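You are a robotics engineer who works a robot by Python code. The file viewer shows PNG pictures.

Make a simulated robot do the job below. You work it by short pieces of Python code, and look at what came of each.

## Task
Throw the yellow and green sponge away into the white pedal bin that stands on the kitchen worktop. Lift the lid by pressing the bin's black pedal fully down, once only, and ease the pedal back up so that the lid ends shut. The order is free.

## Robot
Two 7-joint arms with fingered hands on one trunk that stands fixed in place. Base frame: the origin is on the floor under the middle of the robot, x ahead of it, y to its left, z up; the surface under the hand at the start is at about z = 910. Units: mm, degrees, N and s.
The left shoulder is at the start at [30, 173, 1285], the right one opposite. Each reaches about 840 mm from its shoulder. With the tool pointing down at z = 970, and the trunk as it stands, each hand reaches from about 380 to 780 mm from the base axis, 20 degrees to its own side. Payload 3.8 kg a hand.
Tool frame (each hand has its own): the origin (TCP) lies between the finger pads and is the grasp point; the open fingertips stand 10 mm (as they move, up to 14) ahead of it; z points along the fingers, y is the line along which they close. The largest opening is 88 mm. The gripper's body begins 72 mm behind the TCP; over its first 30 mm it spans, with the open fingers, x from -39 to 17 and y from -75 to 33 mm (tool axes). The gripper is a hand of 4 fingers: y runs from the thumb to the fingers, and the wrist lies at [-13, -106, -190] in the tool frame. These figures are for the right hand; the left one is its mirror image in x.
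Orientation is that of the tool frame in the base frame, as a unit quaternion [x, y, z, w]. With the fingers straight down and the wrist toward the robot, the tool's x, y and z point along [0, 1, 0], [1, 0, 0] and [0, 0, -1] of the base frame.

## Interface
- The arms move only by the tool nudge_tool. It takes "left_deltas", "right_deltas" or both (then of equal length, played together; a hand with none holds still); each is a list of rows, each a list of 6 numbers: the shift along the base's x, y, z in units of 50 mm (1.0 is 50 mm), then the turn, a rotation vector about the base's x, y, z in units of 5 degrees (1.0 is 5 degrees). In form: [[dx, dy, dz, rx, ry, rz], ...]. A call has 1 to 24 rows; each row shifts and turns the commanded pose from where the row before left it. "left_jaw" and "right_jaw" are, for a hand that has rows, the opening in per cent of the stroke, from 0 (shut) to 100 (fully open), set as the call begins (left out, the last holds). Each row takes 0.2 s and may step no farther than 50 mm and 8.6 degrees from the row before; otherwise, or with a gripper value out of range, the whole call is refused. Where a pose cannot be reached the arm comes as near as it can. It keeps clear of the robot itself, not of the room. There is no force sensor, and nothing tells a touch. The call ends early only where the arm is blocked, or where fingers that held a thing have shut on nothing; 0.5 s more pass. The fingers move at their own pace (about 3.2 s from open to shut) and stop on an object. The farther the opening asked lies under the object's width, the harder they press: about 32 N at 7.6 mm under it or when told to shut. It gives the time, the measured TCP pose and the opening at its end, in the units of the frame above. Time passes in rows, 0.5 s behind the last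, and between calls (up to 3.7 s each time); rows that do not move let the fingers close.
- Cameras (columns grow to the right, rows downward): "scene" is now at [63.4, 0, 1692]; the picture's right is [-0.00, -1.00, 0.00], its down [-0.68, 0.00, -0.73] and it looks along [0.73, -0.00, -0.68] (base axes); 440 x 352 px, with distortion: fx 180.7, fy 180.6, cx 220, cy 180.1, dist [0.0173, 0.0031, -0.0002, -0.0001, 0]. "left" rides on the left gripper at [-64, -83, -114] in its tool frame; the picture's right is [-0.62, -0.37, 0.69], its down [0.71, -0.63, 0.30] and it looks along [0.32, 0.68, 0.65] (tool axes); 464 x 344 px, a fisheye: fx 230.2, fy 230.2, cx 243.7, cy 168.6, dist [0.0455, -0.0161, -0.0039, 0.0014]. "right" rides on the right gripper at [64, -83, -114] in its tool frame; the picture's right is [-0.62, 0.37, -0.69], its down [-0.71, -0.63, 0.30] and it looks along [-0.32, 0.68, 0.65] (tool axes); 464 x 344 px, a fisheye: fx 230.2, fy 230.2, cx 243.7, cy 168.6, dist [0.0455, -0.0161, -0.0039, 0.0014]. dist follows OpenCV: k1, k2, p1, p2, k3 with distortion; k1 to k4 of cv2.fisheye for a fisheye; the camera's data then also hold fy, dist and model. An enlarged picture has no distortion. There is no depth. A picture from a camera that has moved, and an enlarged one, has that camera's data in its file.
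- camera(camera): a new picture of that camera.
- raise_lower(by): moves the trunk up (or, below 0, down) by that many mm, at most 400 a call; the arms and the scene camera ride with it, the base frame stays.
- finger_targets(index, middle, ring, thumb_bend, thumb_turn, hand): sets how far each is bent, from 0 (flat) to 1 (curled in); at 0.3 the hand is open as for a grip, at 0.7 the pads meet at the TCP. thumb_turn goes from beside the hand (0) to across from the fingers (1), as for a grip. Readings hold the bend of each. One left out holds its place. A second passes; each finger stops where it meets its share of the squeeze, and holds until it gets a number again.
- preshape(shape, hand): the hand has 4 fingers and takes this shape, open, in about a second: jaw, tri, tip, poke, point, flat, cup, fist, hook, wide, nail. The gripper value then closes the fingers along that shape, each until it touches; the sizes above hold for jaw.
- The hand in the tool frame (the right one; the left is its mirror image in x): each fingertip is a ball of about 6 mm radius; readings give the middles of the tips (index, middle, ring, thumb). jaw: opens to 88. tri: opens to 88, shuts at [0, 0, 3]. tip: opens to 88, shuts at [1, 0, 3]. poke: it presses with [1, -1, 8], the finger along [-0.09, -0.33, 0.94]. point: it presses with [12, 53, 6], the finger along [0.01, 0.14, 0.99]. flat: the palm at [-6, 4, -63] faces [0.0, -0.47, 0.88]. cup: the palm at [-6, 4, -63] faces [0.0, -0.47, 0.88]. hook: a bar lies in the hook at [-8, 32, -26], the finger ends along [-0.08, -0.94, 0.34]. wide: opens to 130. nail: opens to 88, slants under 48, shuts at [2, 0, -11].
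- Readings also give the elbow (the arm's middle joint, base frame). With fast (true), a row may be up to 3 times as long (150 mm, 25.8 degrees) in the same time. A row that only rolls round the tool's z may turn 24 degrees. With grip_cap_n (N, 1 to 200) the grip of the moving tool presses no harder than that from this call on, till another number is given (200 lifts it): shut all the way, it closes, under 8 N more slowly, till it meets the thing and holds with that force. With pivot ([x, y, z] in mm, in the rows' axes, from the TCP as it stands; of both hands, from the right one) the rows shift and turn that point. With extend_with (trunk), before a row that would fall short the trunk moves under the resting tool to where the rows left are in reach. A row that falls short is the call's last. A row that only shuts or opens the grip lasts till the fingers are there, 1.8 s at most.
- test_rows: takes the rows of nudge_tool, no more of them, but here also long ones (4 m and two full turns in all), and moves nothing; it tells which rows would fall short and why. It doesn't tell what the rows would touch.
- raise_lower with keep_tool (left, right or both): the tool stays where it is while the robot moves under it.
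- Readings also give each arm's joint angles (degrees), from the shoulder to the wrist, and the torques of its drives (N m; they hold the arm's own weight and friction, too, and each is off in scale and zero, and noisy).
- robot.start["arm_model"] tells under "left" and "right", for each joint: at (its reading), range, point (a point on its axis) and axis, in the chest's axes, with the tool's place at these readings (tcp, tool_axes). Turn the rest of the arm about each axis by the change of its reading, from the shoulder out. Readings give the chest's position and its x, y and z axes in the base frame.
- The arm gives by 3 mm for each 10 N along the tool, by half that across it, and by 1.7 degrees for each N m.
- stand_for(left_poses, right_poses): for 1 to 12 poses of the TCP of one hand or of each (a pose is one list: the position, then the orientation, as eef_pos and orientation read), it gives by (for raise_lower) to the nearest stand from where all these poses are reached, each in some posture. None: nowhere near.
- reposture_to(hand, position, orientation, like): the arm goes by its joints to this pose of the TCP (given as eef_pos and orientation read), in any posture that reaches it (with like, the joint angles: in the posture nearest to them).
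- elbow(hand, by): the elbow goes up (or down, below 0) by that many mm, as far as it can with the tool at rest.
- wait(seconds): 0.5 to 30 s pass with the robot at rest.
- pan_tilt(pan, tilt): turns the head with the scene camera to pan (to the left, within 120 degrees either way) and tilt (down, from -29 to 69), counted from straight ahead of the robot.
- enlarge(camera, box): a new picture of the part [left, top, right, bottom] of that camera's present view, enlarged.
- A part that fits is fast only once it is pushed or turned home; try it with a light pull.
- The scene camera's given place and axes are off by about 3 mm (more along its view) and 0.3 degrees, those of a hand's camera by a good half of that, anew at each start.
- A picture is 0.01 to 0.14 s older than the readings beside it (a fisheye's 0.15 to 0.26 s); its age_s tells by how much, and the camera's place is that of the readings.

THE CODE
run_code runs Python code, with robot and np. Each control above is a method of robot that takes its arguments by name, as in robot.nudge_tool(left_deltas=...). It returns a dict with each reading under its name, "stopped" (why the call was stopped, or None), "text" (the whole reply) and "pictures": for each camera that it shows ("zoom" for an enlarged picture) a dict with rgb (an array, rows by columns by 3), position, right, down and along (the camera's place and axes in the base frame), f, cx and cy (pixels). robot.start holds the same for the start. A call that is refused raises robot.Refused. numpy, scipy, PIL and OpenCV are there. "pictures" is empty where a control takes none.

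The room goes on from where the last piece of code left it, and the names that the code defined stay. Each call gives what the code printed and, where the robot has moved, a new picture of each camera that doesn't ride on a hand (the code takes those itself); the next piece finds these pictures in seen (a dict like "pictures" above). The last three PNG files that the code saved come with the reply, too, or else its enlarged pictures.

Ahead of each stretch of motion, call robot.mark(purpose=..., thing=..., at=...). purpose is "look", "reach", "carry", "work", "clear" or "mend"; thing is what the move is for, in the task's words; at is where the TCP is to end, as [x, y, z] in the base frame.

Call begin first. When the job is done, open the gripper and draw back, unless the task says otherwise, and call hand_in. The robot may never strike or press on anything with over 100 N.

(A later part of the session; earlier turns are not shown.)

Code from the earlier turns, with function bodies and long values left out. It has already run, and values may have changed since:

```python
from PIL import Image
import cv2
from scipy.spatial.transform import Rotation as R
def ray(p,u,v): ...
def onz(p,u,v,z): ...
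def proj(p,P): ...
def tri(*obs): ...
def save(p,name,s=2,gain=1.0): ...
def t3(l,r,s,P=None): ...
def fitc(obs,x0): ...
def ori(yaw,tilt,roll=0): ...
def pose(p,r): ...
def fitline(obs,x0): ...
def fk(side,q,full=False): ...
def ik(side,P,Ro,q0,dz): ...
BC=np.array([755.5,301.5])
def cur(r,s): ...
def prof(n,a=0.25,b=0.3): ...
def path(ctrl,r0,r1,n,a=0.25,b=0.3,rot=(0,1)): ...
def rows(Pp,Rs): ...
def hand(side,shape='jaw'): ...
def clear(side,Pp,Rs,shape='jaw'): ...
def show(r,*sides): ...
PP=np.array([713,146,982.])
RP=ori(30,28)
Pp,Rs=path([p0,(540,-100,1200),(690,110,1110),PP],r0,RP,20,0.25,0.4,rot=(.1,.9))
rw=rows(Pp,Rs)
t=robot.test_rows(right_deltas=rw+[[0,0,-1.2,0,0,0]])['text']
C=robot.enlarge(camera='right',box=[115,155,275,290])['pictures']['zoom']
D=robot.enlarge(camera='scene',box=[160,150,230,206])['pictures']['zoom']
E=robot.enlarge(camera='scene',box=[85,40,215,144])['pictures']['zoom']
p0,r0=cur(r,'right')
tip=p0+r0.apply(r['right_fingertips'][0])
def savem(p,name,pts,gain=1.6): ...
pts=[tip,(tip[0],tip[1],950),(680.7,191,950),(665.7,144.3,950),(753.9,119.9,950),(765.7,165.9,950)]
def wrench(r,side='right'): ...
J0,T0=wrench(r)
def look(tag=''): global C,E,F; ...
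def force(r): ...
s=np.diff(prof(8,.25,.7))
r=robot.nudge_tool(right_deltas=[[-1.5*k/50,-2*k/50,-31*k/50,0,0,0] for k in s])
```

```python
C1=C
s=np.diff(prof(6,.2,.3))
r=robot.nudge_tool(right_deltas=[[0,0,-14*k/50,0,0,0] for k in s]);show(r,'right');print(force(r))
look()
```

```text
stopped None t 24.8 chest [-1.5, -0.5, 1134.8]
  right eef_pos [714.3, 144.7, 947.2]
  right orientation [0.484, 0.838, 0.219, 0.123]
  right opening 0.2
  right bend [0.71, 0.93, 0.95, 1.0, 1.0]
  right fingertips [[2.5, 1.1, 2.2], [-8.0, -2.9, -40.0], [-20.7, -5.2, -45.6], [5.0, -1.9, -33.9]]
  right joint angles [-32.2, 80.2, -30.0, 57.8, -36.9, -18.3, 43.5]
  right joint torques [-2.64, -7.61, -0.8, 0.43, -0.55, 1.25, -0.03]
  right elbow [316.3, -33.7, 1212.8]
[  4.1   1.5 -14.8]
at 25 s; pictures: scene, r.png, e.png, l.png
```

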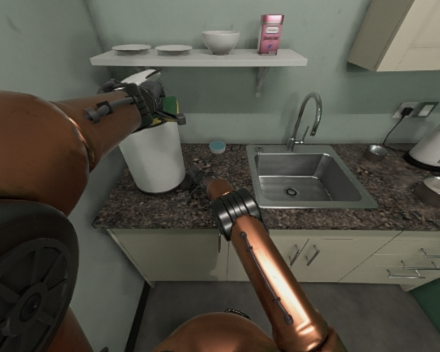

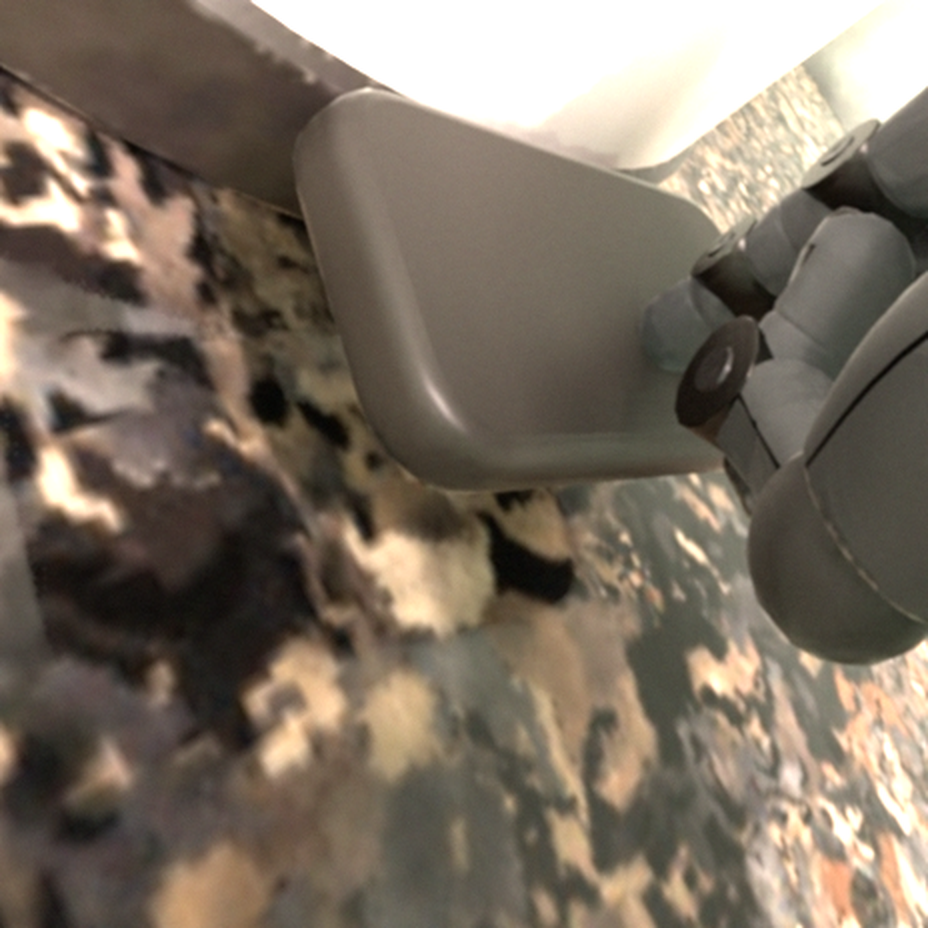

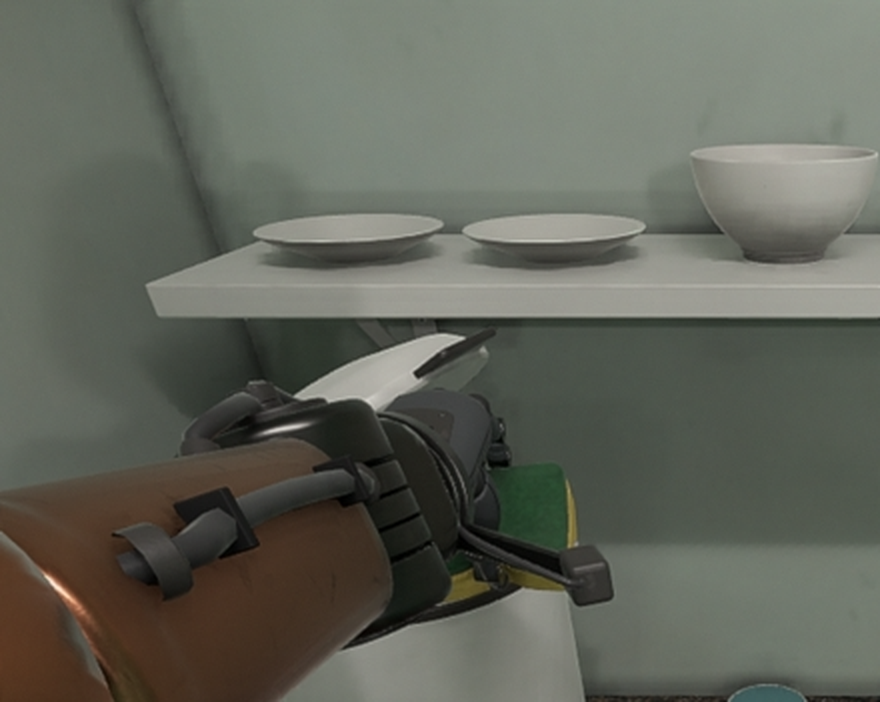

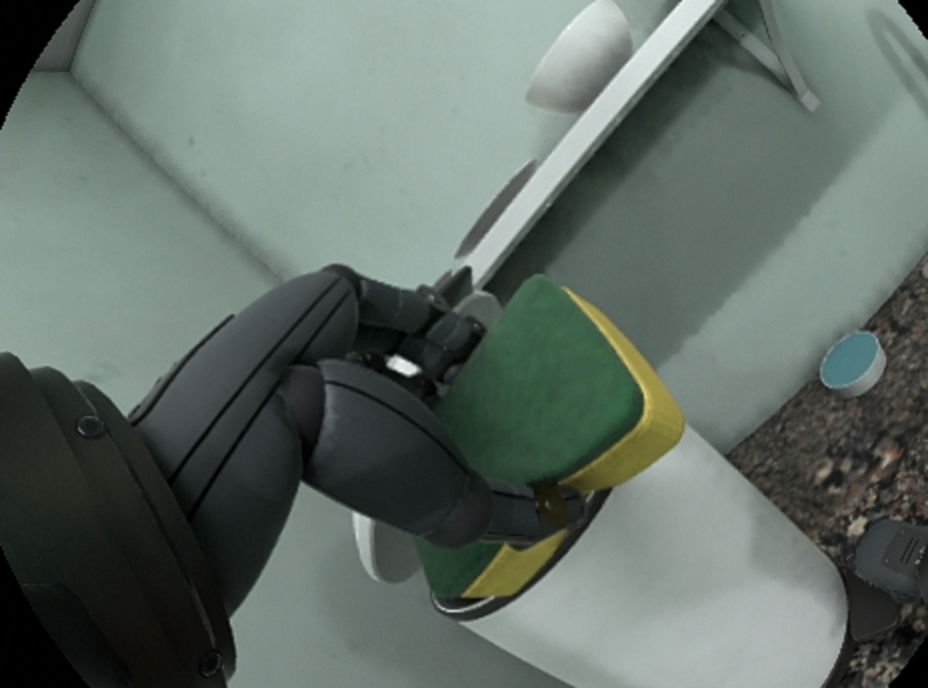

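```python
U=np.array([-0.268,-0.963,0]);Bv=np.array([0.963,-0.268,0]);H=np.r_[BC,1260]-127*U
def tabpt(th,b=33,a=272.5): return H+a*(np.cos(np.radians(th))*U+np.sin(np.radians(th))*np.array([0,0,1]))+b*Bv
for th in (25,30,35): print(th,2*proj(E,[tabpt(th),tabpt(th,-32)]).ravel())
s=np.diff(prof(5,.2,.3))
r=robot.nudge_tool(right_deltas=[[0,0,-8*k/50,0,0,0] for k in s]);show(r,'right');print(force(r))
look()
for th in range(35,95,5): print(th,2*proj(E,[tabpt(th),tabpt(th,-32)]).ravel())
```

```text
25 [523.1 370.6 475.5 396.7]
30 [502.4 334.8 452.1 358.6]
35 [478.7 299.1 425.4 320.5]
stopped None t 26.4 chest [-2.0, -0.8, 1134.9]
  right eef_pos [712.2, 144.9, 942.5]
  right orientation [0.483, 0.838, 0.22, 0.123]
  right opening 0.2
  right bend [0.71, 0.93, 0.95, 1.0, 1.0]
  right fingertips [[2.5, 1.1, 2.2], [-8.0, -2.9, -40.0], [-20.7, -5.2, -45.6], [5.3, -2.6, -34.4]]
  right joint angles [-32.2, 81.1, -30.5, 57.4, -35.6, -18.8, 42.9]
  right joint torques [-3.48, -4.76, -0.44, 2.74, -0.71, 1.52, -0.14]
  right elbow [313.1, -33.4, 1206.6]
[ -2.8   0.4 -16.4]
35 [478.3 299.9 425.1 321.2]
40 [451.9 265.1 395.5 283.8]
45 [423.  231.5 363.1 247.6]
50 [391.8 199.6 328.4 213.2]
55 [358.8 170.  291.7 181.2]
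60 [324.3 143.3 253.6 152.2]
65 [288.9 119.8 214.5 126.7]
70 [253.1 100.1 175.3 105.2]
75 [217.5  84.4 136.3  88.1]
80 [182.5  73.   98.4  75.7]
85 [148.8  66.1  62.1  68.2]
90 [116.8  63.8  27.9  65.6]
at 26 s; pictures: scene, r.png, e.png, l.png
```

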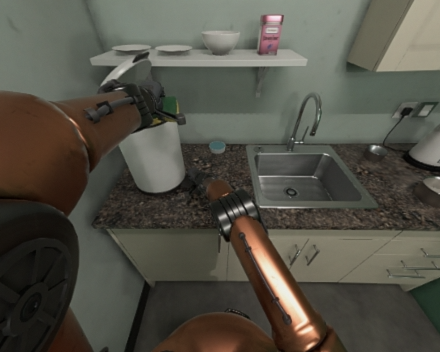

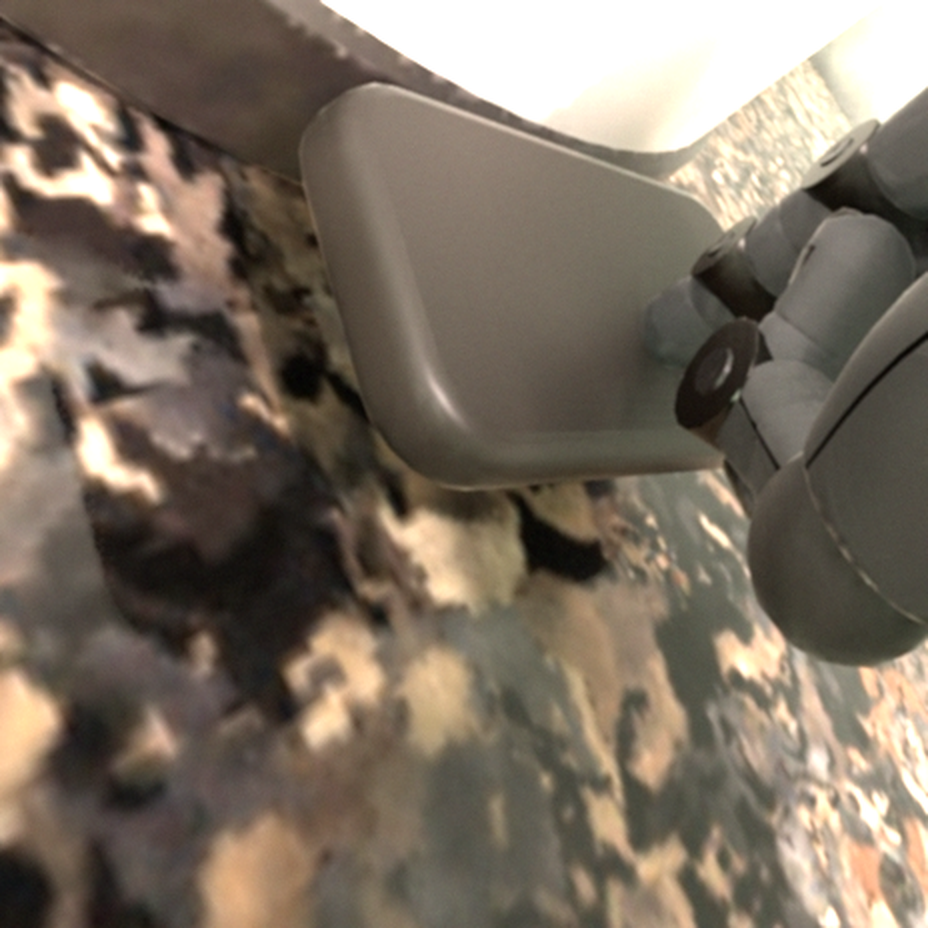

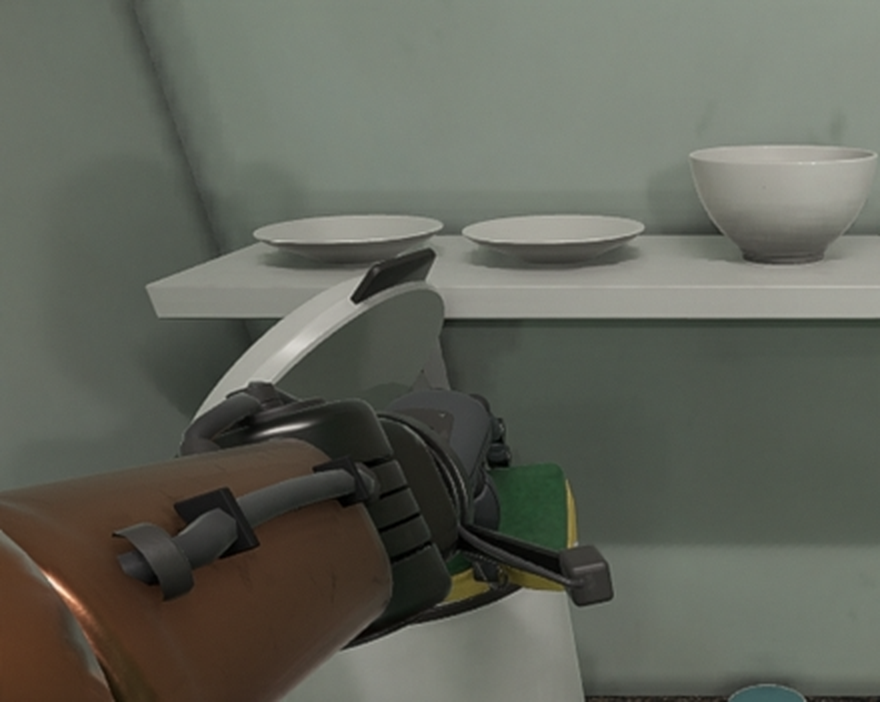

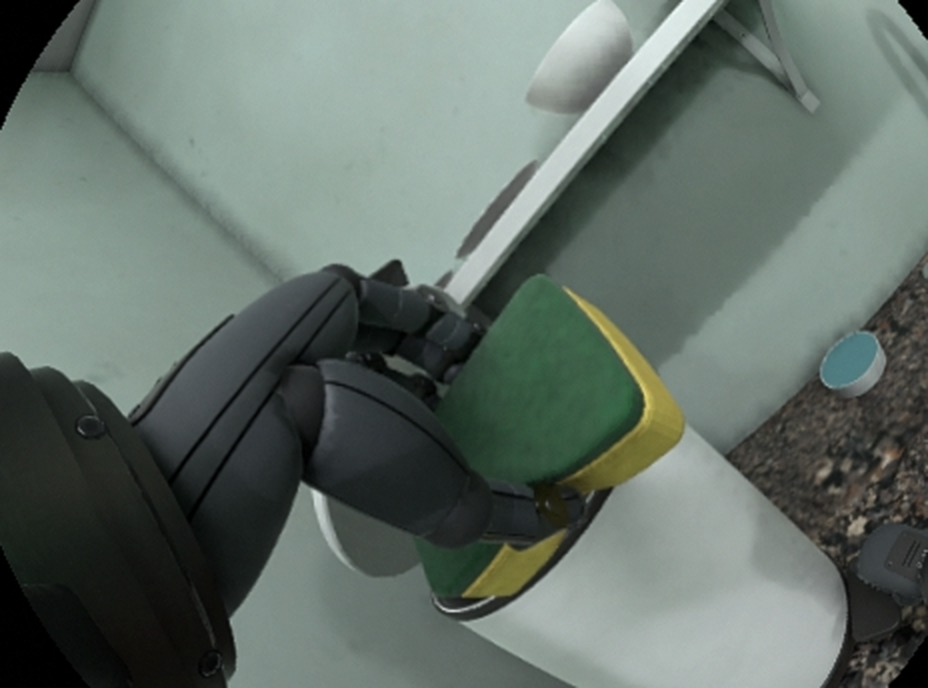

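```python
K0=robot.enlarge(camera='scene',box=[115,40,175,88])['pictures']['zoom']
r=robot.nudge_tool(right_deltas=[[0,0,-5/3/50,0,0,0]]*3);show(r,'right');print(force(r))
look()
K1=robot.enlarge(camera='scene',box=[115,40,175,88])['pictures']['zoom']
save(C,'r.png',2,2);save(K0,'k0.png');save(K1,'k1.png')
```

```text
stopped None t 27.4 chest [-2.3, -1.0, 1134.9]
  right eef_pos [713.8, 144.2, 941.3]
  right orientation [0.484, 0.837, 0.223, 0.126]
  right opening 0.2
  right bend [0.7, 0.93, 0.95, 1.0, 1.0]
  right fingertips [[2.6, 0.4, 1.8], [-8.0, -2.9, -40.0], [-20.7, -5.2, -45.6], [5.3, -2.6, -34.4]]
  right joint angles [-32.3, 81.5, -31.0, 57.3, -34.5, -19.4, 42.4]
  right joint torques [-2.81, 0.6, 0.58, 6.04, -1.19, 2.37, -0.19]
  right elbow [312.9, -33.5, 1207.0]
[ -5.9   0.6 -22.8]
at 27 s; pictures: scene, r.png, k0.png, k1.png
```

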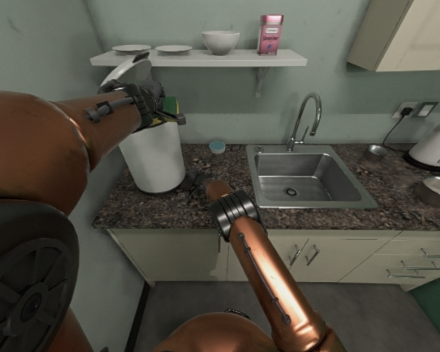

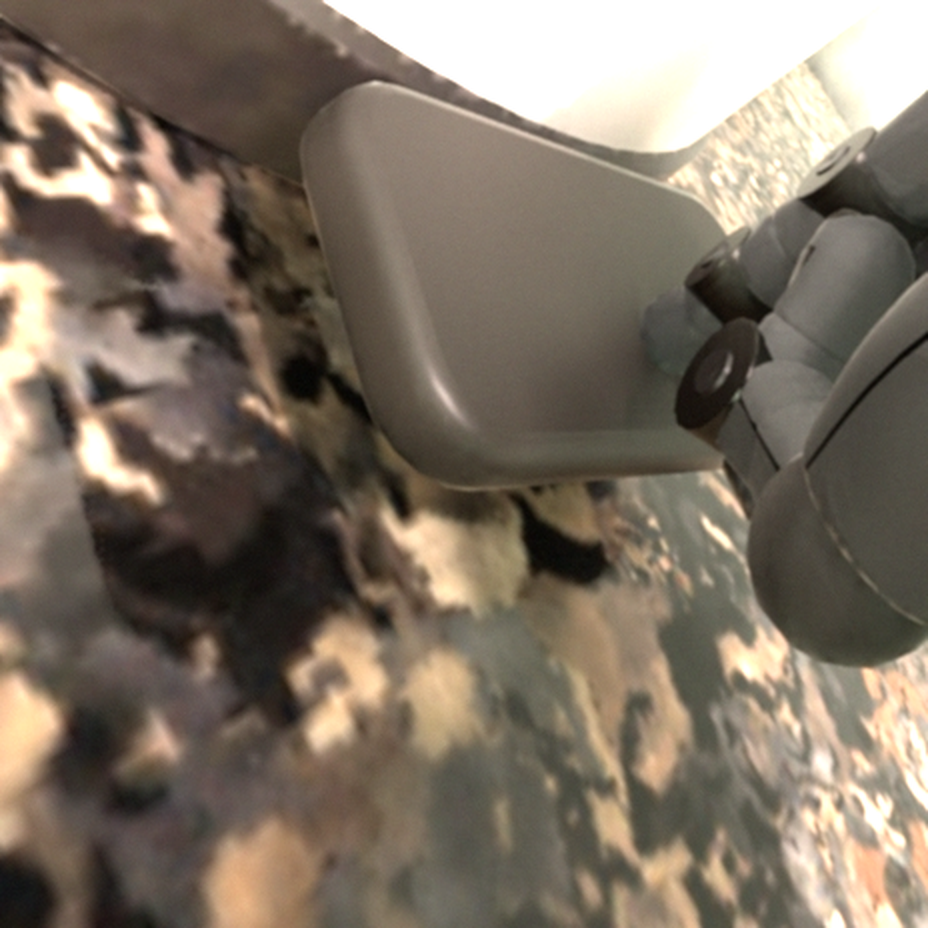

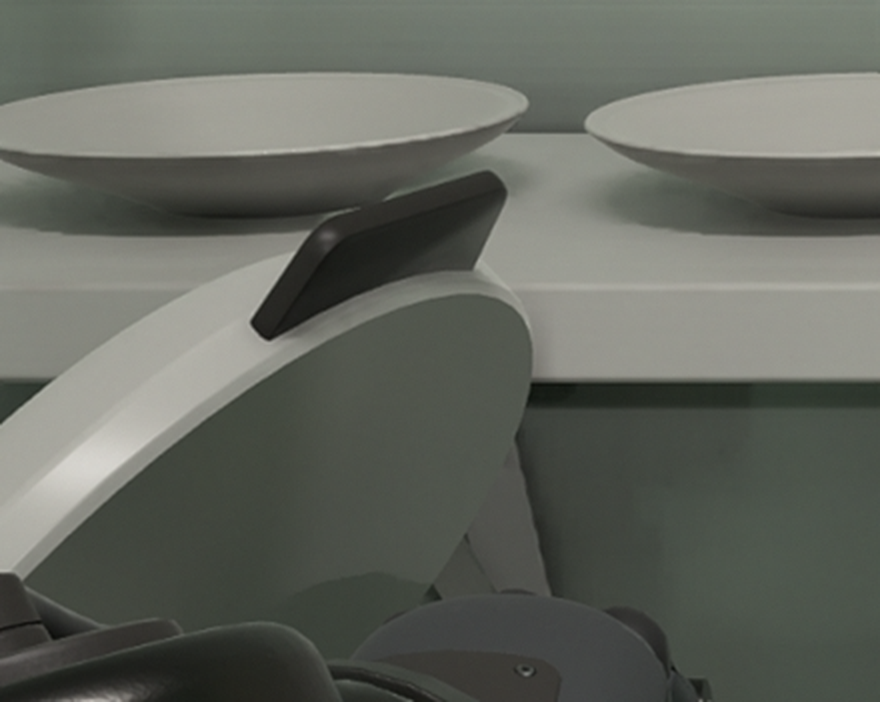

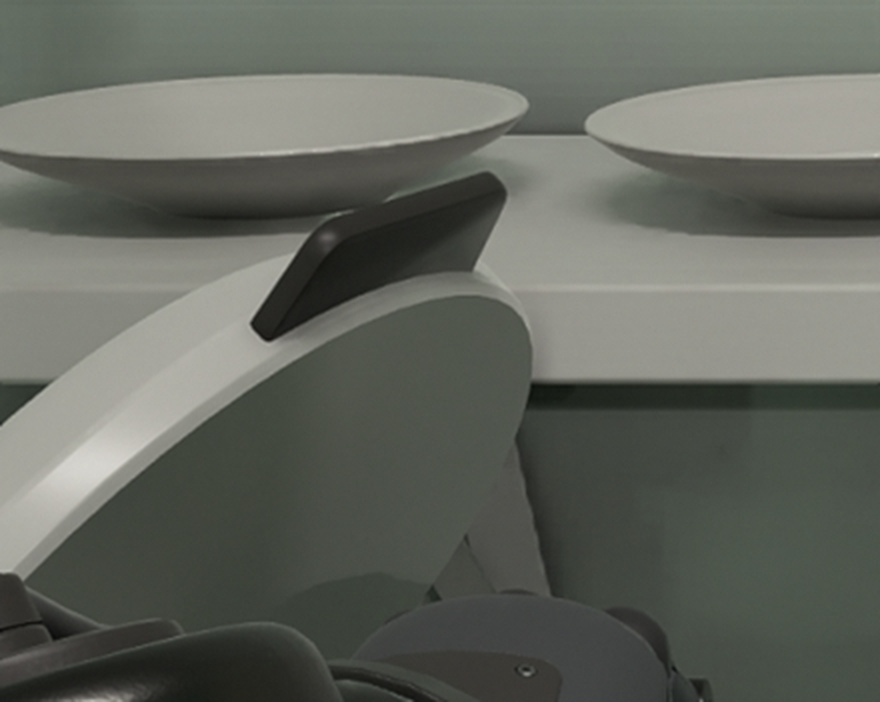

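```python
def lid_pts(th,c=BC,yaw=0):
    Rz=R.from_euler('z',yaw,degrees=True);u=Rz.apply(U);bv=Rz.apply(Bv);h=np.r_[c,1260]-127*u
    t=np.radians(th);ea=np.cos(t)*u+np.sin(t)*np.array([0,0,1]);en=-np.sin(t)*u+np.cos(t)*np.array([0,0,1])
    P=[(127+rr*np.cos(a),rr*np.sin(a),hh) for rr,hh in [(128,0),(128,6),(110,0),(90,0),(70,0),(50,0),(30,0),(10,0)] for a in np.radians(np.arange(0,360,3))]
    P+=[(a,b,0) for a in (260,273) for b in range(-33,34,11)]
    P=np.array(P);return h+P[:,:1]*ea+P[:,1:2]*bv+P[:,2:]*en
def maxx(th,c=BC,yaw=0):
    P=lid_pts(th,c,yaw);m=(P[:,2]>1388)&(P[:,2]<1411)
    return round(float(P[m,0].max())) if m.any() else None
print([(th,maxx(th)) for th in (35,40,42.5,45,50,60,70,80)])
for dx,yaw in [(-20,10),(-30,13),(-33,15),(-36,16),(-40,17),(-30,22)]:
    print(dx,yaw,[maxx(th,BC+[dx,0],yaw) for th in (45,50,55,60,65,70,75,80)])
rim=np.array([[BC[0]+rr*np.cos(a),BC[1]+rr*np.sin(a),1258] for rr in (116,127) for a in np.radians(np.arange(0,360,2))])
def lefthand(op=True,sponge=True):
    S=[]
    for x in (-5,9,25):
        for y,z in [(50 if op else 28,2),(52 if op else 38,-20),(42,-45),(22,-75),(10,-95)]: S.append((x,y,z,11))
    for y,z in [(-50 if op else -33,3),(-48,-20),(-45,-50),(-50,-80),(-62,-100)]: S.append((0,y,z,12))
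    S+=[(-64,-83,-114,22),(-35,-75,-120,15),(13,-106,-190,50),(13,-64,-134,42),(13,-30,-100,32)]
    if sponge: S+=[(5.6+x,-2+y,6+z,0) for x in (-47,-20,0,20,47) for y in (-34,34) for z in (-15,15)]
    return np.array(S,float)
from scipy.spatial import cKDTree
def dist(S,Pp,Rs,cloud):
    T=cKDTree(cloud);return [round(float((T.query(rr.apply(S[:,:3])+p)[0]-S[:,3]).min())) for p,rr in zip(Pp,Rs)]
p0,r0=cur(r,'left')
for tl,zz,uu in [(40,1280,48),(45,1285,48),(50,1290,48),(45,1280,44)]:
    Dp=np.r_[BC,zz]+uu*U-10*Bv
    Pp,Rs=path([p0,(660,190,1340),(712,225,1335),Dp],r0,ori(8,tl),12,.3,.5)
    print(Dp,tl,'lid',dist(lefthand(False),Pp,Rs,lid_pts(42)),'rim',dist(lefthand(False),Pp,Rs,rim),'open',dist(lefthand(),Pp[-1:],Rs[-1:],lid_pts(42)),dist(lefthand(),Pp[-1:],Rs[-1:],rim))
Q=robot.enlarge(camera='scene',box=[70,140,200,244])['pictures']['zoom'];save(Q,'q.png',2,1.4)
Q2=robot.enlarge(camera='left',box=[150,230,330,344])['pictures']['zoom'];save(Q2,'q2.png',2,1.2)
Q3=robot.camera(camera='right')['pictures']['right'];save(Q3,'q3.png',2,1.3)
print('corner of walls',[(lambda o,d:o+d*(1090-o[0])/d[0])(*ray(E,u/2,v/2)) for u,v in [(135,5),(218,250)]])
```

```text
[(35, 830), (40, 854), (42.5, 864), (45, 869), (50, 879), (60, 893), (70, 901), (80, 908)]
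-20 10 [852, 859, 864, 867, 869, 870, 872, 873]
-30 13 [842, 848, 852, 854, 856, 856, 858, 858]
-33 15 [839, 844, 848, 849, 850, 851, 851, 851]
-36 16 [836, 841, 844, 845, 846, 846, 847, 846]
-40 17 [832, 837, 840, 840, 841, 841, 841, 841]
-30 22 [841, 844, 845, 844, 844, 843, 842, 841]
[ 733.  258. 1280.] 40 lid [102, 99, 88, 74, 61, 44, 32, 27, 25, 25, 27, 29, 30] rim [93, 88, 77, 61, 46, 38, 33, 25, 15, 8, 15, 15, 15] open [30] [15]
[ 733.  258. 1285.] 45 lid [102, 99, 89, 75, 63, 46, 33, 28, 24, 24, 26, 27, 27] rim [93, 88, 76, 60, 46, 38, 33, 26, 17, 10, 16, 17, 17] open [27] [17]
[ 733.  258. 1290.] 50 lid [102, 99, 89, 75, 63, 48, 35, 28, 25, 24, 24, 26, 26] rim [93, 88, 76, 60, 45, 38, 34, 27, 19, 13, 17, 19, 19] open [25] [19]
[ 734.1  261.8 1280. ] 45 lid [102, 99, 88, 74, 61, 44, 33, 27, 25, 25, 26, 28, 29] rim [93, 88, 76, 60, 45, 38, 32, 24, 13, 13, 16, 18, 18] open [29] [18]
corner of walls [array([1090. ,  528.8, 1565.5]), array([1090. ,  531.9, 1398.6])]
at 27 s; pictures: q.png, q2.png, q3.png
```

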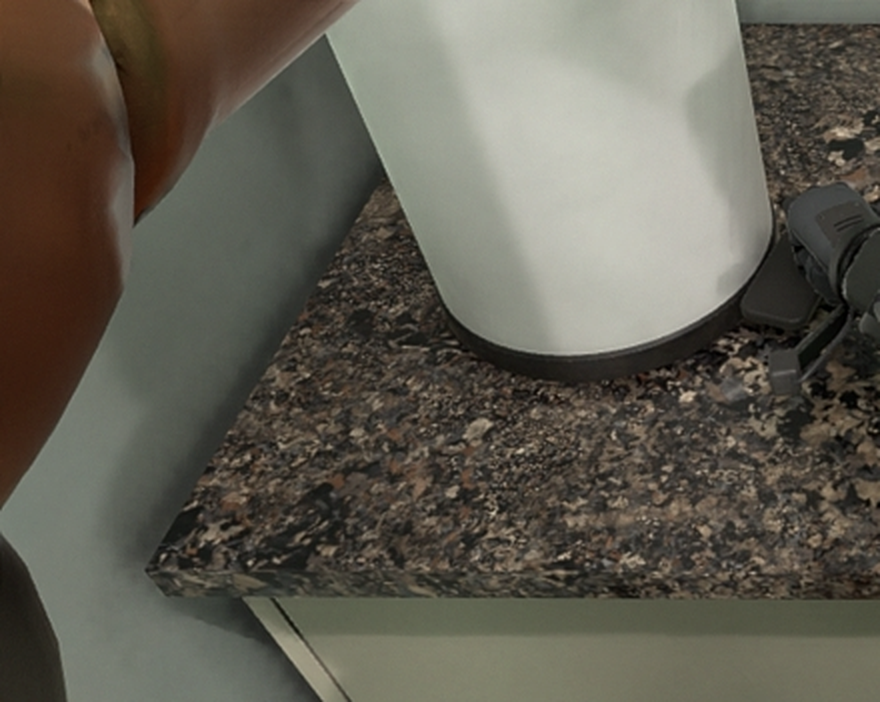

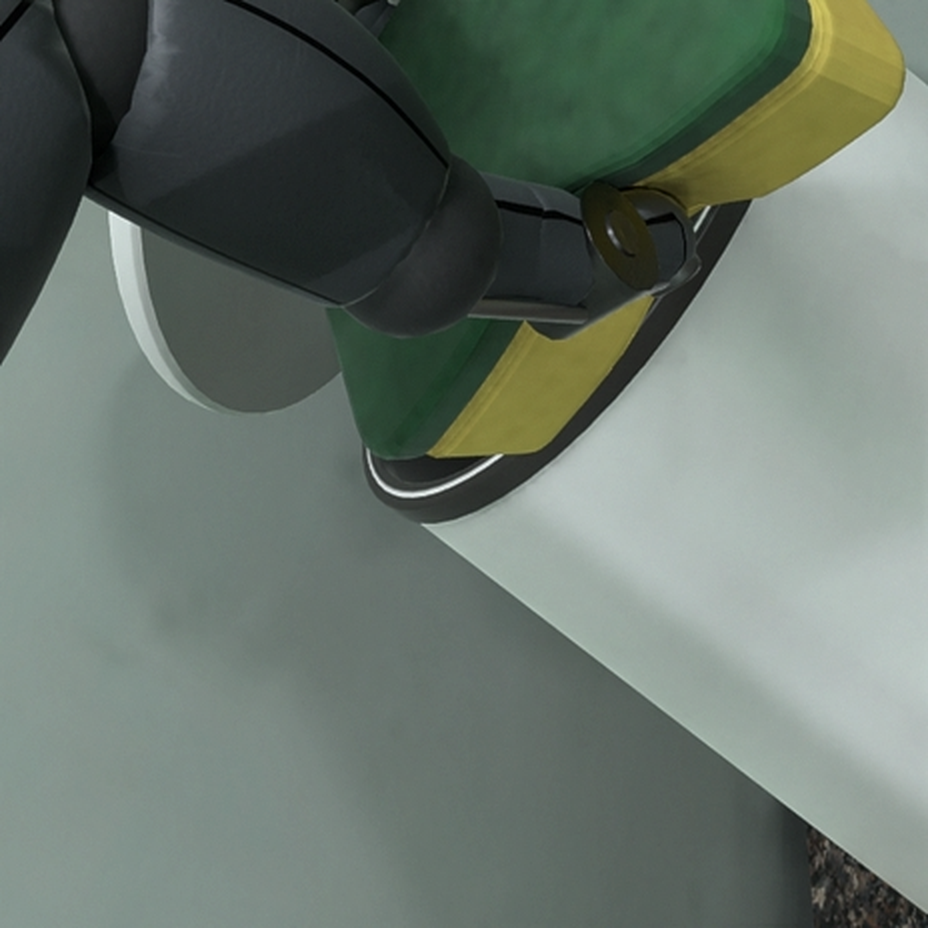

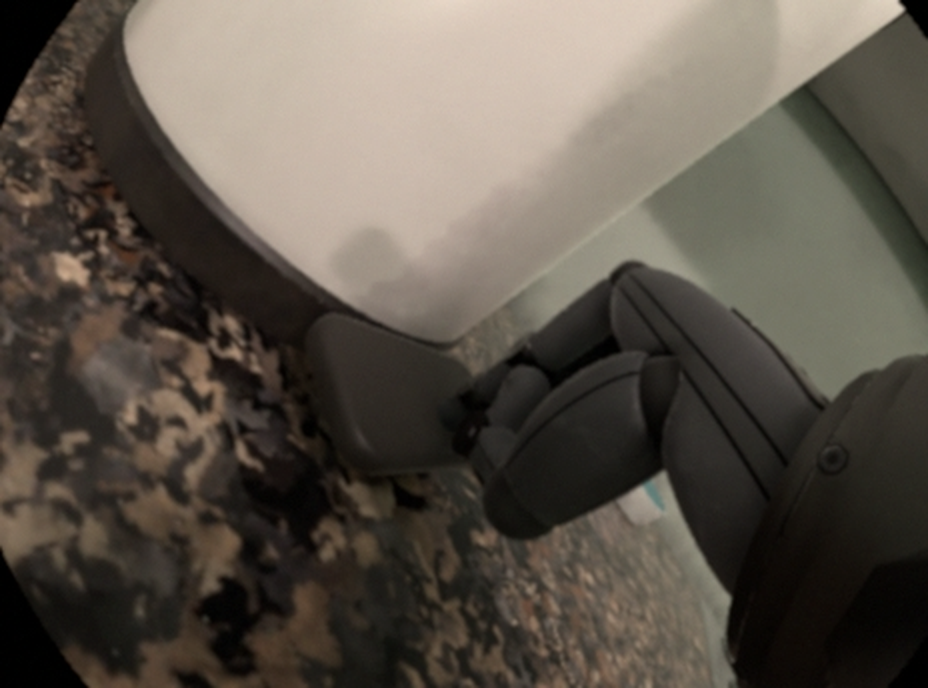

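```python
Q0=Q
p0,r0=cur(r,'left')
Dp=np.r_[BC,1284]+46*U-8*Bv;RD=ori(8,45)
Pp,Rs=path([p0,(665,190,1340),(722,232,1338),Dp],r0,RD,12,.3,.5)
print(Dp,'lid',dist(lefthand(False),Pp,Rs,lid_pts(42)),'rim',dist(lefthand(False),Pp,Rs,rim))
rw=rows(Pp,Rs);rr=[[0,0,1/50,0,0,0]]*4+[[0]*6]*8
t=robot.test_rows(left_deltas=rw,right_deltas=rr)['text'];print(t)
if t.startswith('every'):
    robot.mark(purpose='carry',thing='yellow and green sponge',at=Dp.tolist())
    r=robot.nudge_tool(left_deltas=rw,right_deltas=rr);show(r,'left','right');print(force(r))
    look()
```

```text
[ 735.5  259.3 1284. ] lid [102, 99, 88, 74, 61, 44, 31, 24, 21, 21, 24, 25, 27] rim [93, 88, 76, 60, 45, 40, 35, 28, 18, 14, 19, 18, 19]
every row is in reach
left fingertips at the last pose, as now bent (base frame): [[760.0, 258.0, 1299.0], [757.0, 272.0, 1298.0], [751.0, 286.0, 1298.0], [716.0, 257.0, 1256.0]]
right fingertips at the last pose, as now bent (base frame): [[712.0, 146.0, 926.0], [697.0, 126.0, 961.0], [699.0, 112.0, 965.0], [693.0, 139.0, 956.0]]
stopped None t 31.1 chest [-1.9, -0.3, 1135.4]
  left eef_pos [736.4, 257.8, 1282.5]
  left orientation [0.604, 0.7, 0.288, 0.249]
  left opening 48.5
  left bend [0.49, 0.5, 0.54, 0.46, 0.99]
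  left fingertips [[-5.8, 28.2, 2.4], [9.5, 27.6, 3.0], [23.6, 24.1, 0.1], [-0.6, -33.0, 3.2]]
  left joint angles [-34.8, 47.5, -67.0, 70.9, -56.0, -15.3, 78.1]
  left joint torques [-4.53, -9.38, -3.61, -5.39, 0.3, -0.38, -0.01]
  left elbow [248.9, 137.2, 1368.9]
  right eef_pos [711.0, 143.9, 940.2]
  right orientation [0.483, 0.838, 0.221, 0.124]
  right opening 0.2
  right bend [0.69, 0.93, 0.95, 1.0, 1.0]
  right fingertips [[2.1, 1.7, 3.5], [-8.0, -2.9, -40.0], [-20.7, -5.2, -45.6], [5.3, -2.6, -34.4]]
  right joint angles [-32.5, 81.1, -31.0, 58.0, -34.6, -19.4, 42.4]
  right joint torques [-3.04, -2.94, 0.05, 2.44, -0.82, 1.71, -0.1]
  right elbow [311.1, -30.2, 1206.6]
[  4.7   4.3 -21.1]
at 31 s; pictures: scene, r.png, e.png, l.png
```

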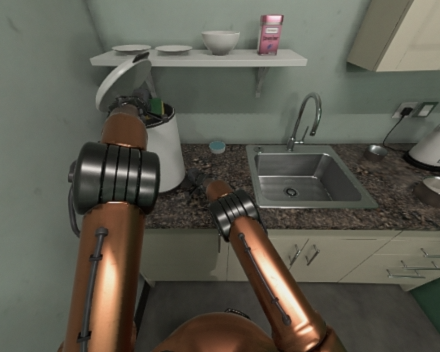

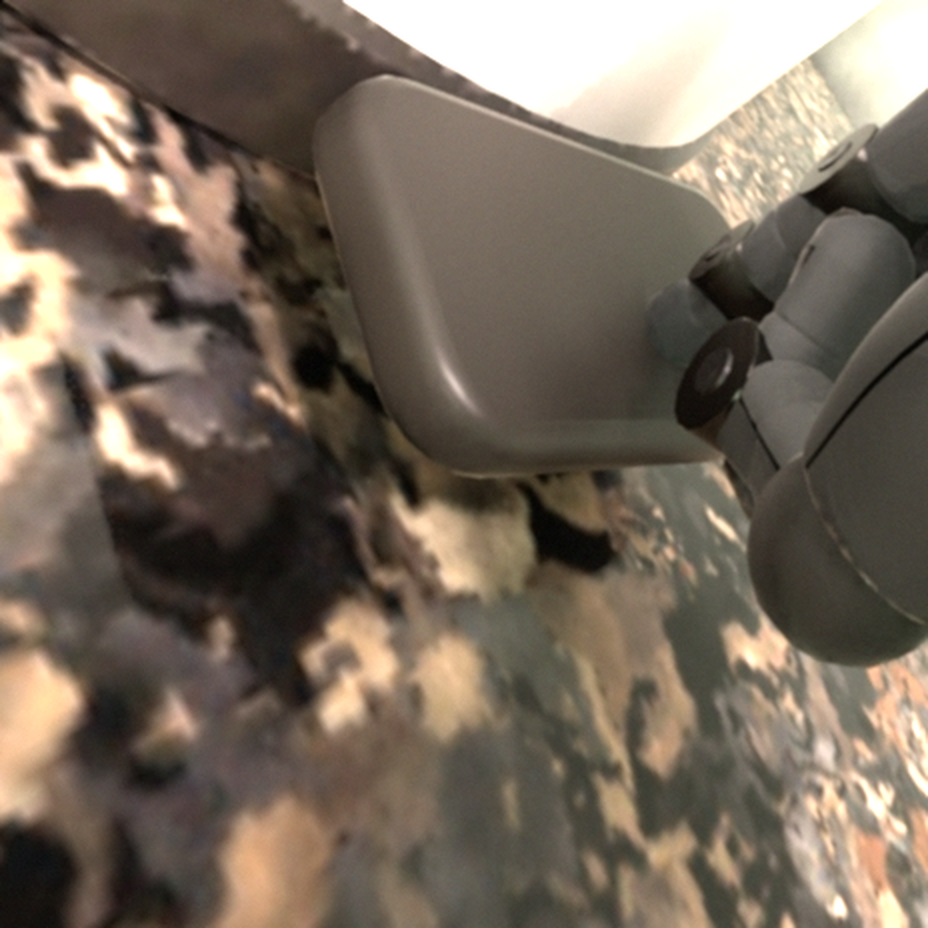

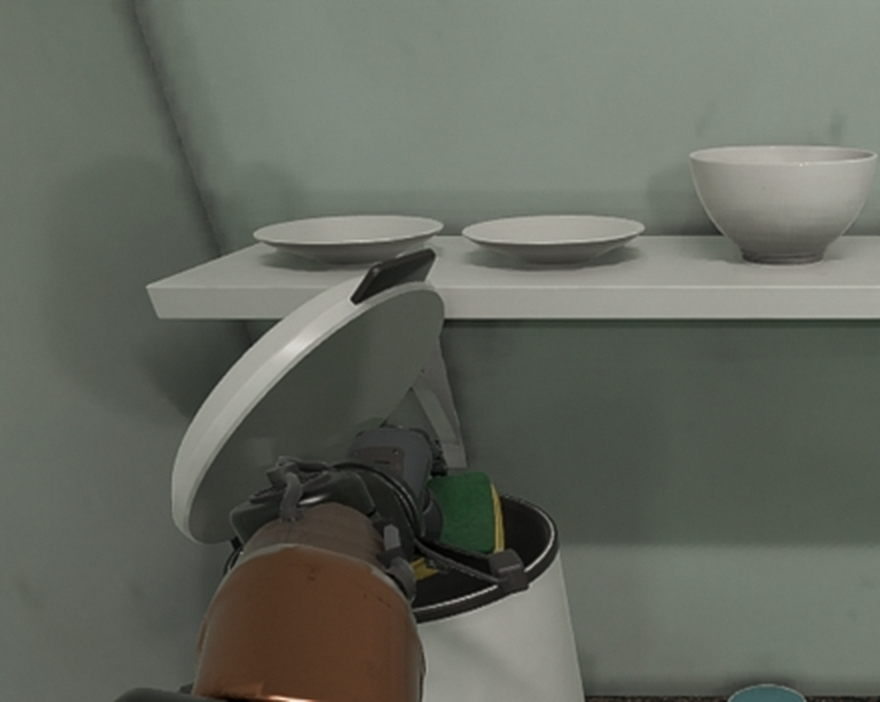

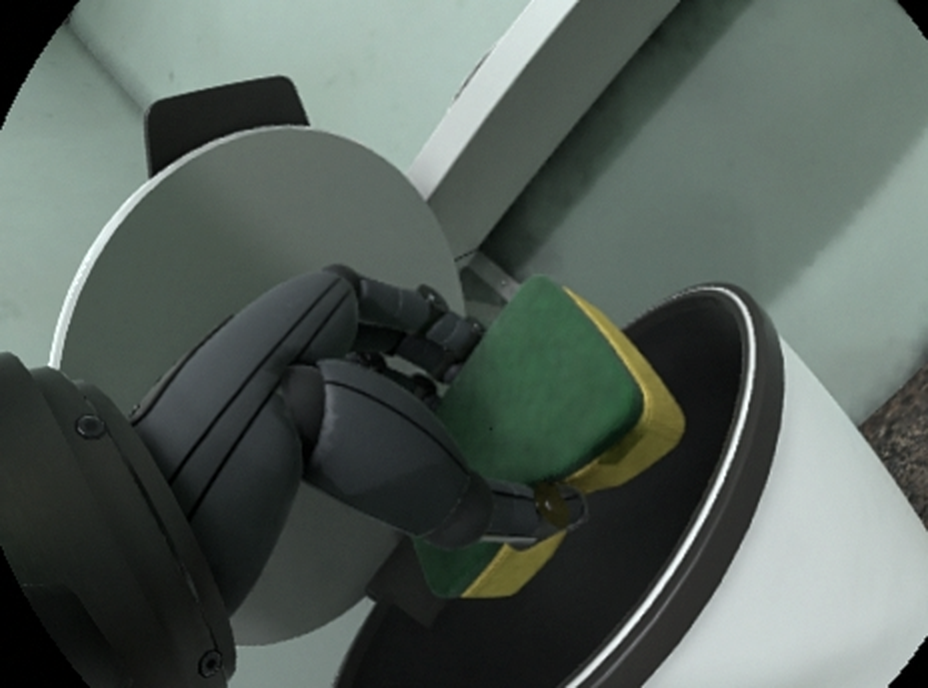

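```python
print('crossing',tri((F,428/2,204/2),(E,442/2,319/2)))
robot.mark(purpose='clear',thing='yellow and green sponge',at=Dp.tolist())
r=robot.nudge_tool(left_deltas=[[0]*6],left_jaw=100);show(r,'left','right')
look()
K2=robot.enlarge(camera='left',box=[180,70,250,140])['pictures']['zoom'];save(K2,'k2.png')
```

```text
crossing (array([ 854.9,  259.4, 1387.2]), [1.9, 1.9])
stopped None t 32.2 chest [-1.9, -0.2, 1135.4]
  left eef_pos [736.3, 258.0, 1282.3]
  left orientation [0.606, 0.699, 0.286, 0.25]
  left opening 88.0
  left bend [0.3, 0.3, 0.3, 0.3, 0.97]
  left fingertips [[-5.4, 50.5, 2.6], [8.9, 50.3, 3.0], [23.0, 52.0, 0.6], [-0.6, -51.0, 0.8]]
  left joint angles [-34.8, 47.5, -67.0, 70.9, -56.0, -15.3, 78.1]
  left joint torques [-4.78, -9.34, -3.42, -5.02, 0.26, -0.26, -0.03]
  left elbow [248.9, 137.2, 1368.9]
  right eef_pos [710.7, 143.8, 940.1]
  right orientation [0.483, 0.838, 0.22, 0.123]
  right opening 0.2
  right bend [0.68, 0.93, 0.95, 1.0, 1.0]
  right fingertips [[1.1, 2.9, 3.0], [-8.0, -2.9, -40.0], [-20.7, -5.2, -45.6], [5.3, -2.6, -34.4]]
  right joint angles [-32.5, 81.1, -30.9, 58.1, -34.7, -19.4, 42.4]
  right joint torques [-2.69, -3.96, -0.24, 2.22, -0.71, 1.67, -0.09]
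  right elbow [312.2, -31.0, 1206.3]
at 33 s; pictures: scene, e.png, l.png, k2.png
```

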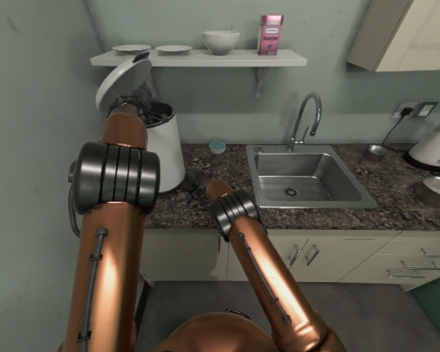

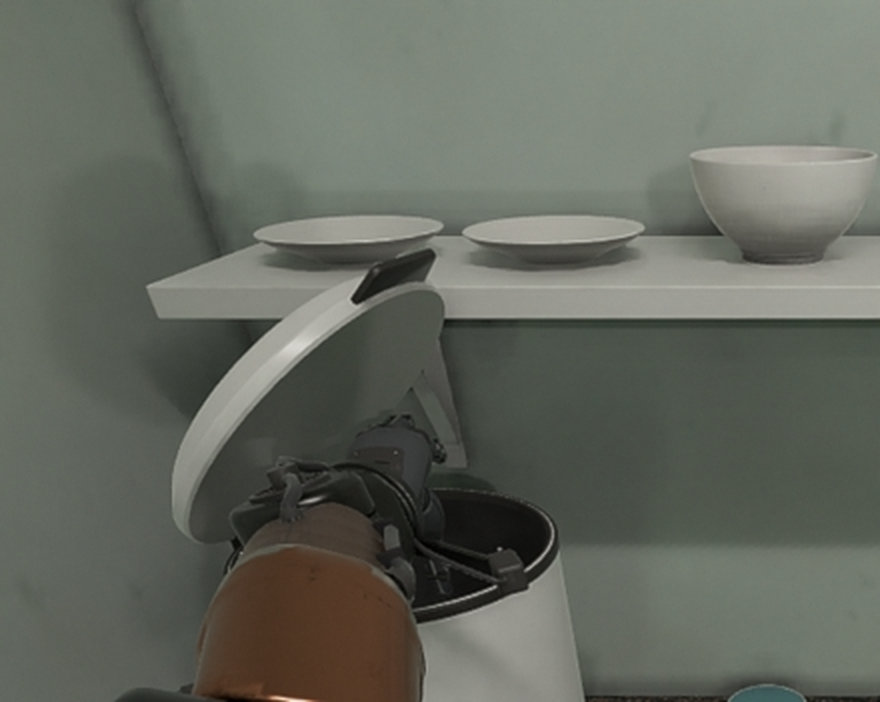

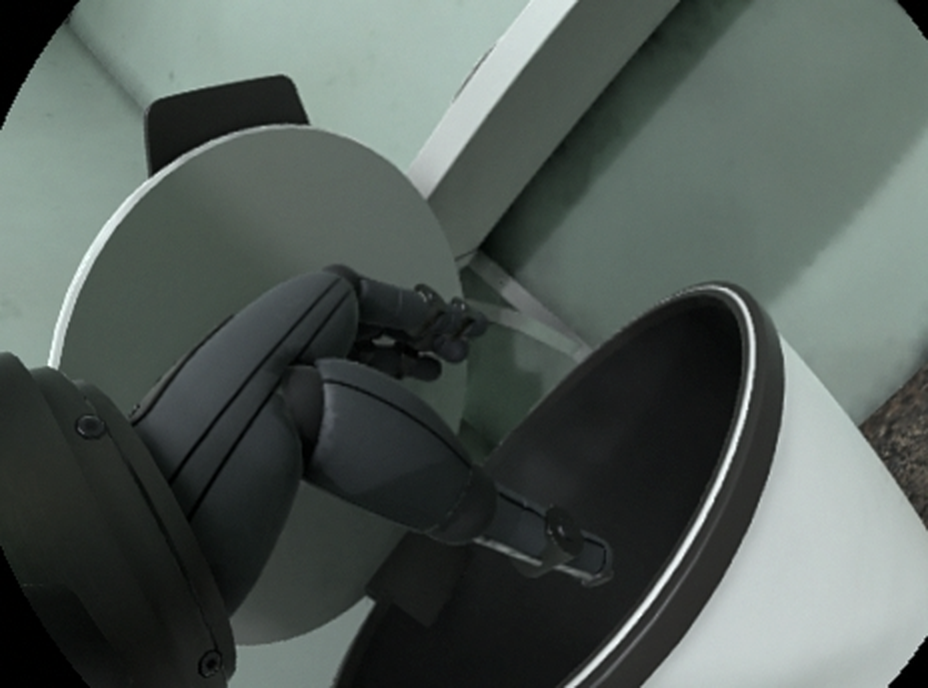

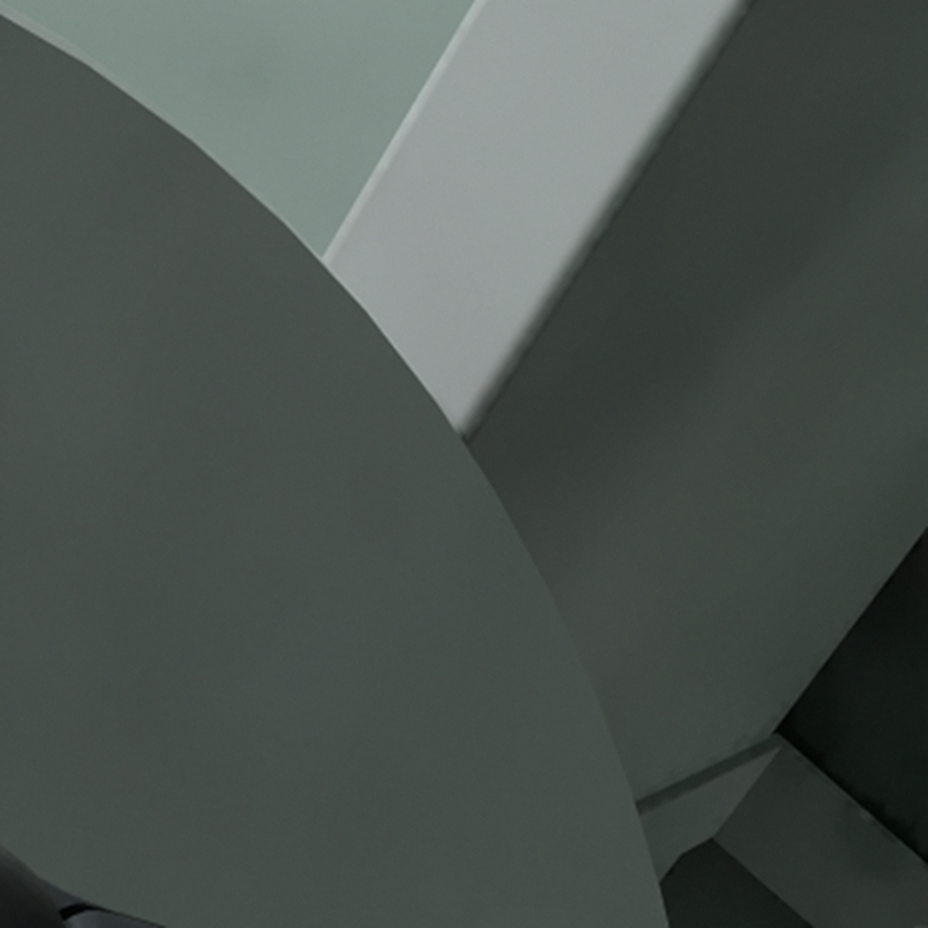

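```python
At=np.array([0,0.882,0.471]);Ot=np.array([0,-0.471,0.882])
def shake(yaw,pitch,roll=0):
    Rh=R.from_euler('ZYX',[yaw,pitch,roll],degrees=True)
    M=np.array([[0,0,-1],[1,0,0],[0,-1,0.]]).T@np.array([[1,0,0],At,Ot])
    return Rh*R.from_matrix(M)
def pushhand():
    S=[]
    for x in (-5,9,25):
        for y,z,rad in [(50,2,7),(46,-20,9),(35,-45,10),(18,-75,13)]: S.append((x,y,z,rad))
    S+=[(6,4,-63,0),(30,4,-63,0),(-20,-25,-85,15),(-40,15,-60,10),(30,-25,-90,12)]
    S+=[(-64,-83,-114,22),(13,-106,-190,50),(13,-64,-134,42),(13,-30,-105,28)]
    return np.array(S,float)
def cyl(S,p,rr,c=BC):
    W=rr.apply(S[:,:3])+p
    return np.linalg.norm(W[:,:2]-c,axis=1)-123-S[:,3],530-W[:,1]-S[:,3],W[:,2]-910-S[:,3]
qs=r['left_joint angles']
for pol in (65,70,75):
  for yaw in (10,15,20):
    for pit in (15,22):
        Rr=shake(yaw,pit,-12);tipw=np.r_[BC+130*np.array([np.cos(np.radians(pol)),np.sin(np.radians(pol))]),975]
        p=tipw-Rr.apply([9,50,3]);d,w,f=cyl(pushhand(),p,Rr)
        q,e,el,wr,L=ik('left',p,Rr,[20,80,-10,40,20,20,70],-150)
        print(pol,yaw,pit,p,'tips',d[[0,4,8]],'rest',np.delete(d,[0,4,8]).min().round(),'wall',w.min().round(),'top',f.min().round(),q,e,wr,L)
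```

```text
65 10 15 [773.7 394.  999.5] tips [ 4.8  0.4 -4.6] rest 1.0 wall 8.0 top 41.0 [33.9 85.9 29.6 13.  48.2 37.6  2.3] 5.5 [ 566.2  468.2 1012.7] 624
65 10 22 [ 777.   394.6 1004.2] tips [ 5.8  0.4 -5.6] rest 1.0 wall 7.0 top 43.0 [32.3 83.2 22.7 13.1 42.5 37.5 16.4] 6.3 [ 571.4  468.7 1039.6] 624
65 15 15 [776.1 390.9 999.5] tips [ 4.8  0.3 -4.8] rest -1.0 wall 29.0 top 41.0 [40.8 83.2 52.1 29.8 34.8 22.8 -5.6] 0.1 [ 567.3  451.2 1011.3] 617
65 15 22 [ 779.2  391.7 1004.2] tips [ 5.9  0.3 -5.9] rest -2.0 wall 27.0 top 43.0 [37.  78.7 38.1 28.5 34.  23.9 11.2] 0.1 [ 573.2  452.8 1038.6] 618
65 20 15 [778.7 388.  999.5] tips [ 4.8  0.3 -5. ] rest -3.0 wall 50.0 top 41.0 [46.7 87.6 74.7 40.4  1.5  8.9  7.3] 0.1 [ 565.4  429.9 1011.3] 606
65 20 22 [ 781.8  389.1 1004.2] tips [ 5.9  0.3 -6.2] rest -4.0 wall 48.0 top 43.0 [42.8 79.4 56.  39.6 10.2 10.2 20.4] 0.1 [ 571.2  432.  1038.7] 607
70 10 15 [763.2 398.3 999.5] tips [ 4.8  0.5 -4.4] rest 3.0 wall 3.0 top 41.0 [36.2 84.2 32.4 17.2 47.2 37.3 -0. ] 0.2 [ 560.6  476.7 1011.3] 624
70 10 22 [ 766.5  398.9 1004.2] tips [ 5.6  0.5 -5.2] rest 3.0 wall 2.0 top 43.0 [33.  83.3 22.1 12.3 43.1 39.3 16.4] 0.2 [ 566.3  477.5 1038.7] 624
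70 15 15 [765.6 395.2 999.5] tips [ 4.8  0.4 -4.6] rest 1.0 wall 24.0 top 41.0 [46.1 83.4 62.2 37.2 23.  18.8 -3.3] 0.1 [ 556.8  455.6 1011.3] 610
70 15 22 [ 768.8  396.1 1004.2] tips [ 5.8  0.4 -5.6] rest 1.0 wall 23.0 top 43.0 [42.1 77.3 46.9 36.4 26.2 20.  11. ] 0.1 [ 562.7  457.1 1038.7] 611
70 20 15 [768.2 392.3 999.5] tips [ 4.8  0.3 -4.8] rest -1.0 wall 46.0 top 41.0 [50.1 87.5 76.5 45.6 -5.   7.  12.1] 0.1 [ 554.9  434.2 1011.3] 599
70 20 22 [ 771.3  393.5 1004.2] tips [ 5.9  0.3 -5.9] rest -2.0 wall 44.0 top 43.0 [46.4 78.7 59.3 45.   4.   8.  23.8] 0.1 [ 560.7  436.3 1038.7] 600
75 10 15 [752.4 401.7 999.5] tips [ 4.7  0.6 -4.1] rest 5.0 wall -0.0 top 41.0 [43.3 80.4 45.5 31.5 39.4 30.8 -5.5] 0.1 [ 549.7  480.1 1011.3] 616
75 10 22 [ 755.7  402.3 1004.2] tips [ 5.4  0.6 -4.8] rest 5.0 wall -1.0 top 43.0 [40.1 76.6 35.6 30.7 36.8 31.3  8.8] 0.1 [ 555.7  481.1 1038.6] 617
75 15 15 [754.8 398.6 999.5] tips [ 4.8  0.5 -4.4] rest 3.0 wall 21.0 top 41.0 [50.4 84.  68.4 43.2 13.6 15.9  0.4] 0.1 [ 546.   459.  1011.3] 603
75 15 22 [ 757.9  399.5 1004.2] tips [ 5.6  0.5 -5.2] rest 3.0 wall 19.0 top 43.0 [46.5 76.8 53.4 42.7 18.8 17.  12.8] 0.1 [ 551.9  460.5 1038.7] 603
75 20 15 [757.4 395.7 999.5] tips [ 4.8  0.4 -4.6] rest 1.0 wall 42.0 top 41.0 [ 33.5  68.7   9.7  50.4 111.5  31.1 -43.9] 0.2 [ 544.2  437.7 1011.3] 591
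75 20 22 [ 760.5  396.9 1004.2] tips [ 5.8  0.4 -5.6] rest 1.0 wall 40.0 top 43.0 [49.6 78.  61.4 50.  -0.9  6.1 27. ] 0.1 [ 549.9  439.7 1038.7] 592
at 33 s; pictures: none, as the robot has not moved
```

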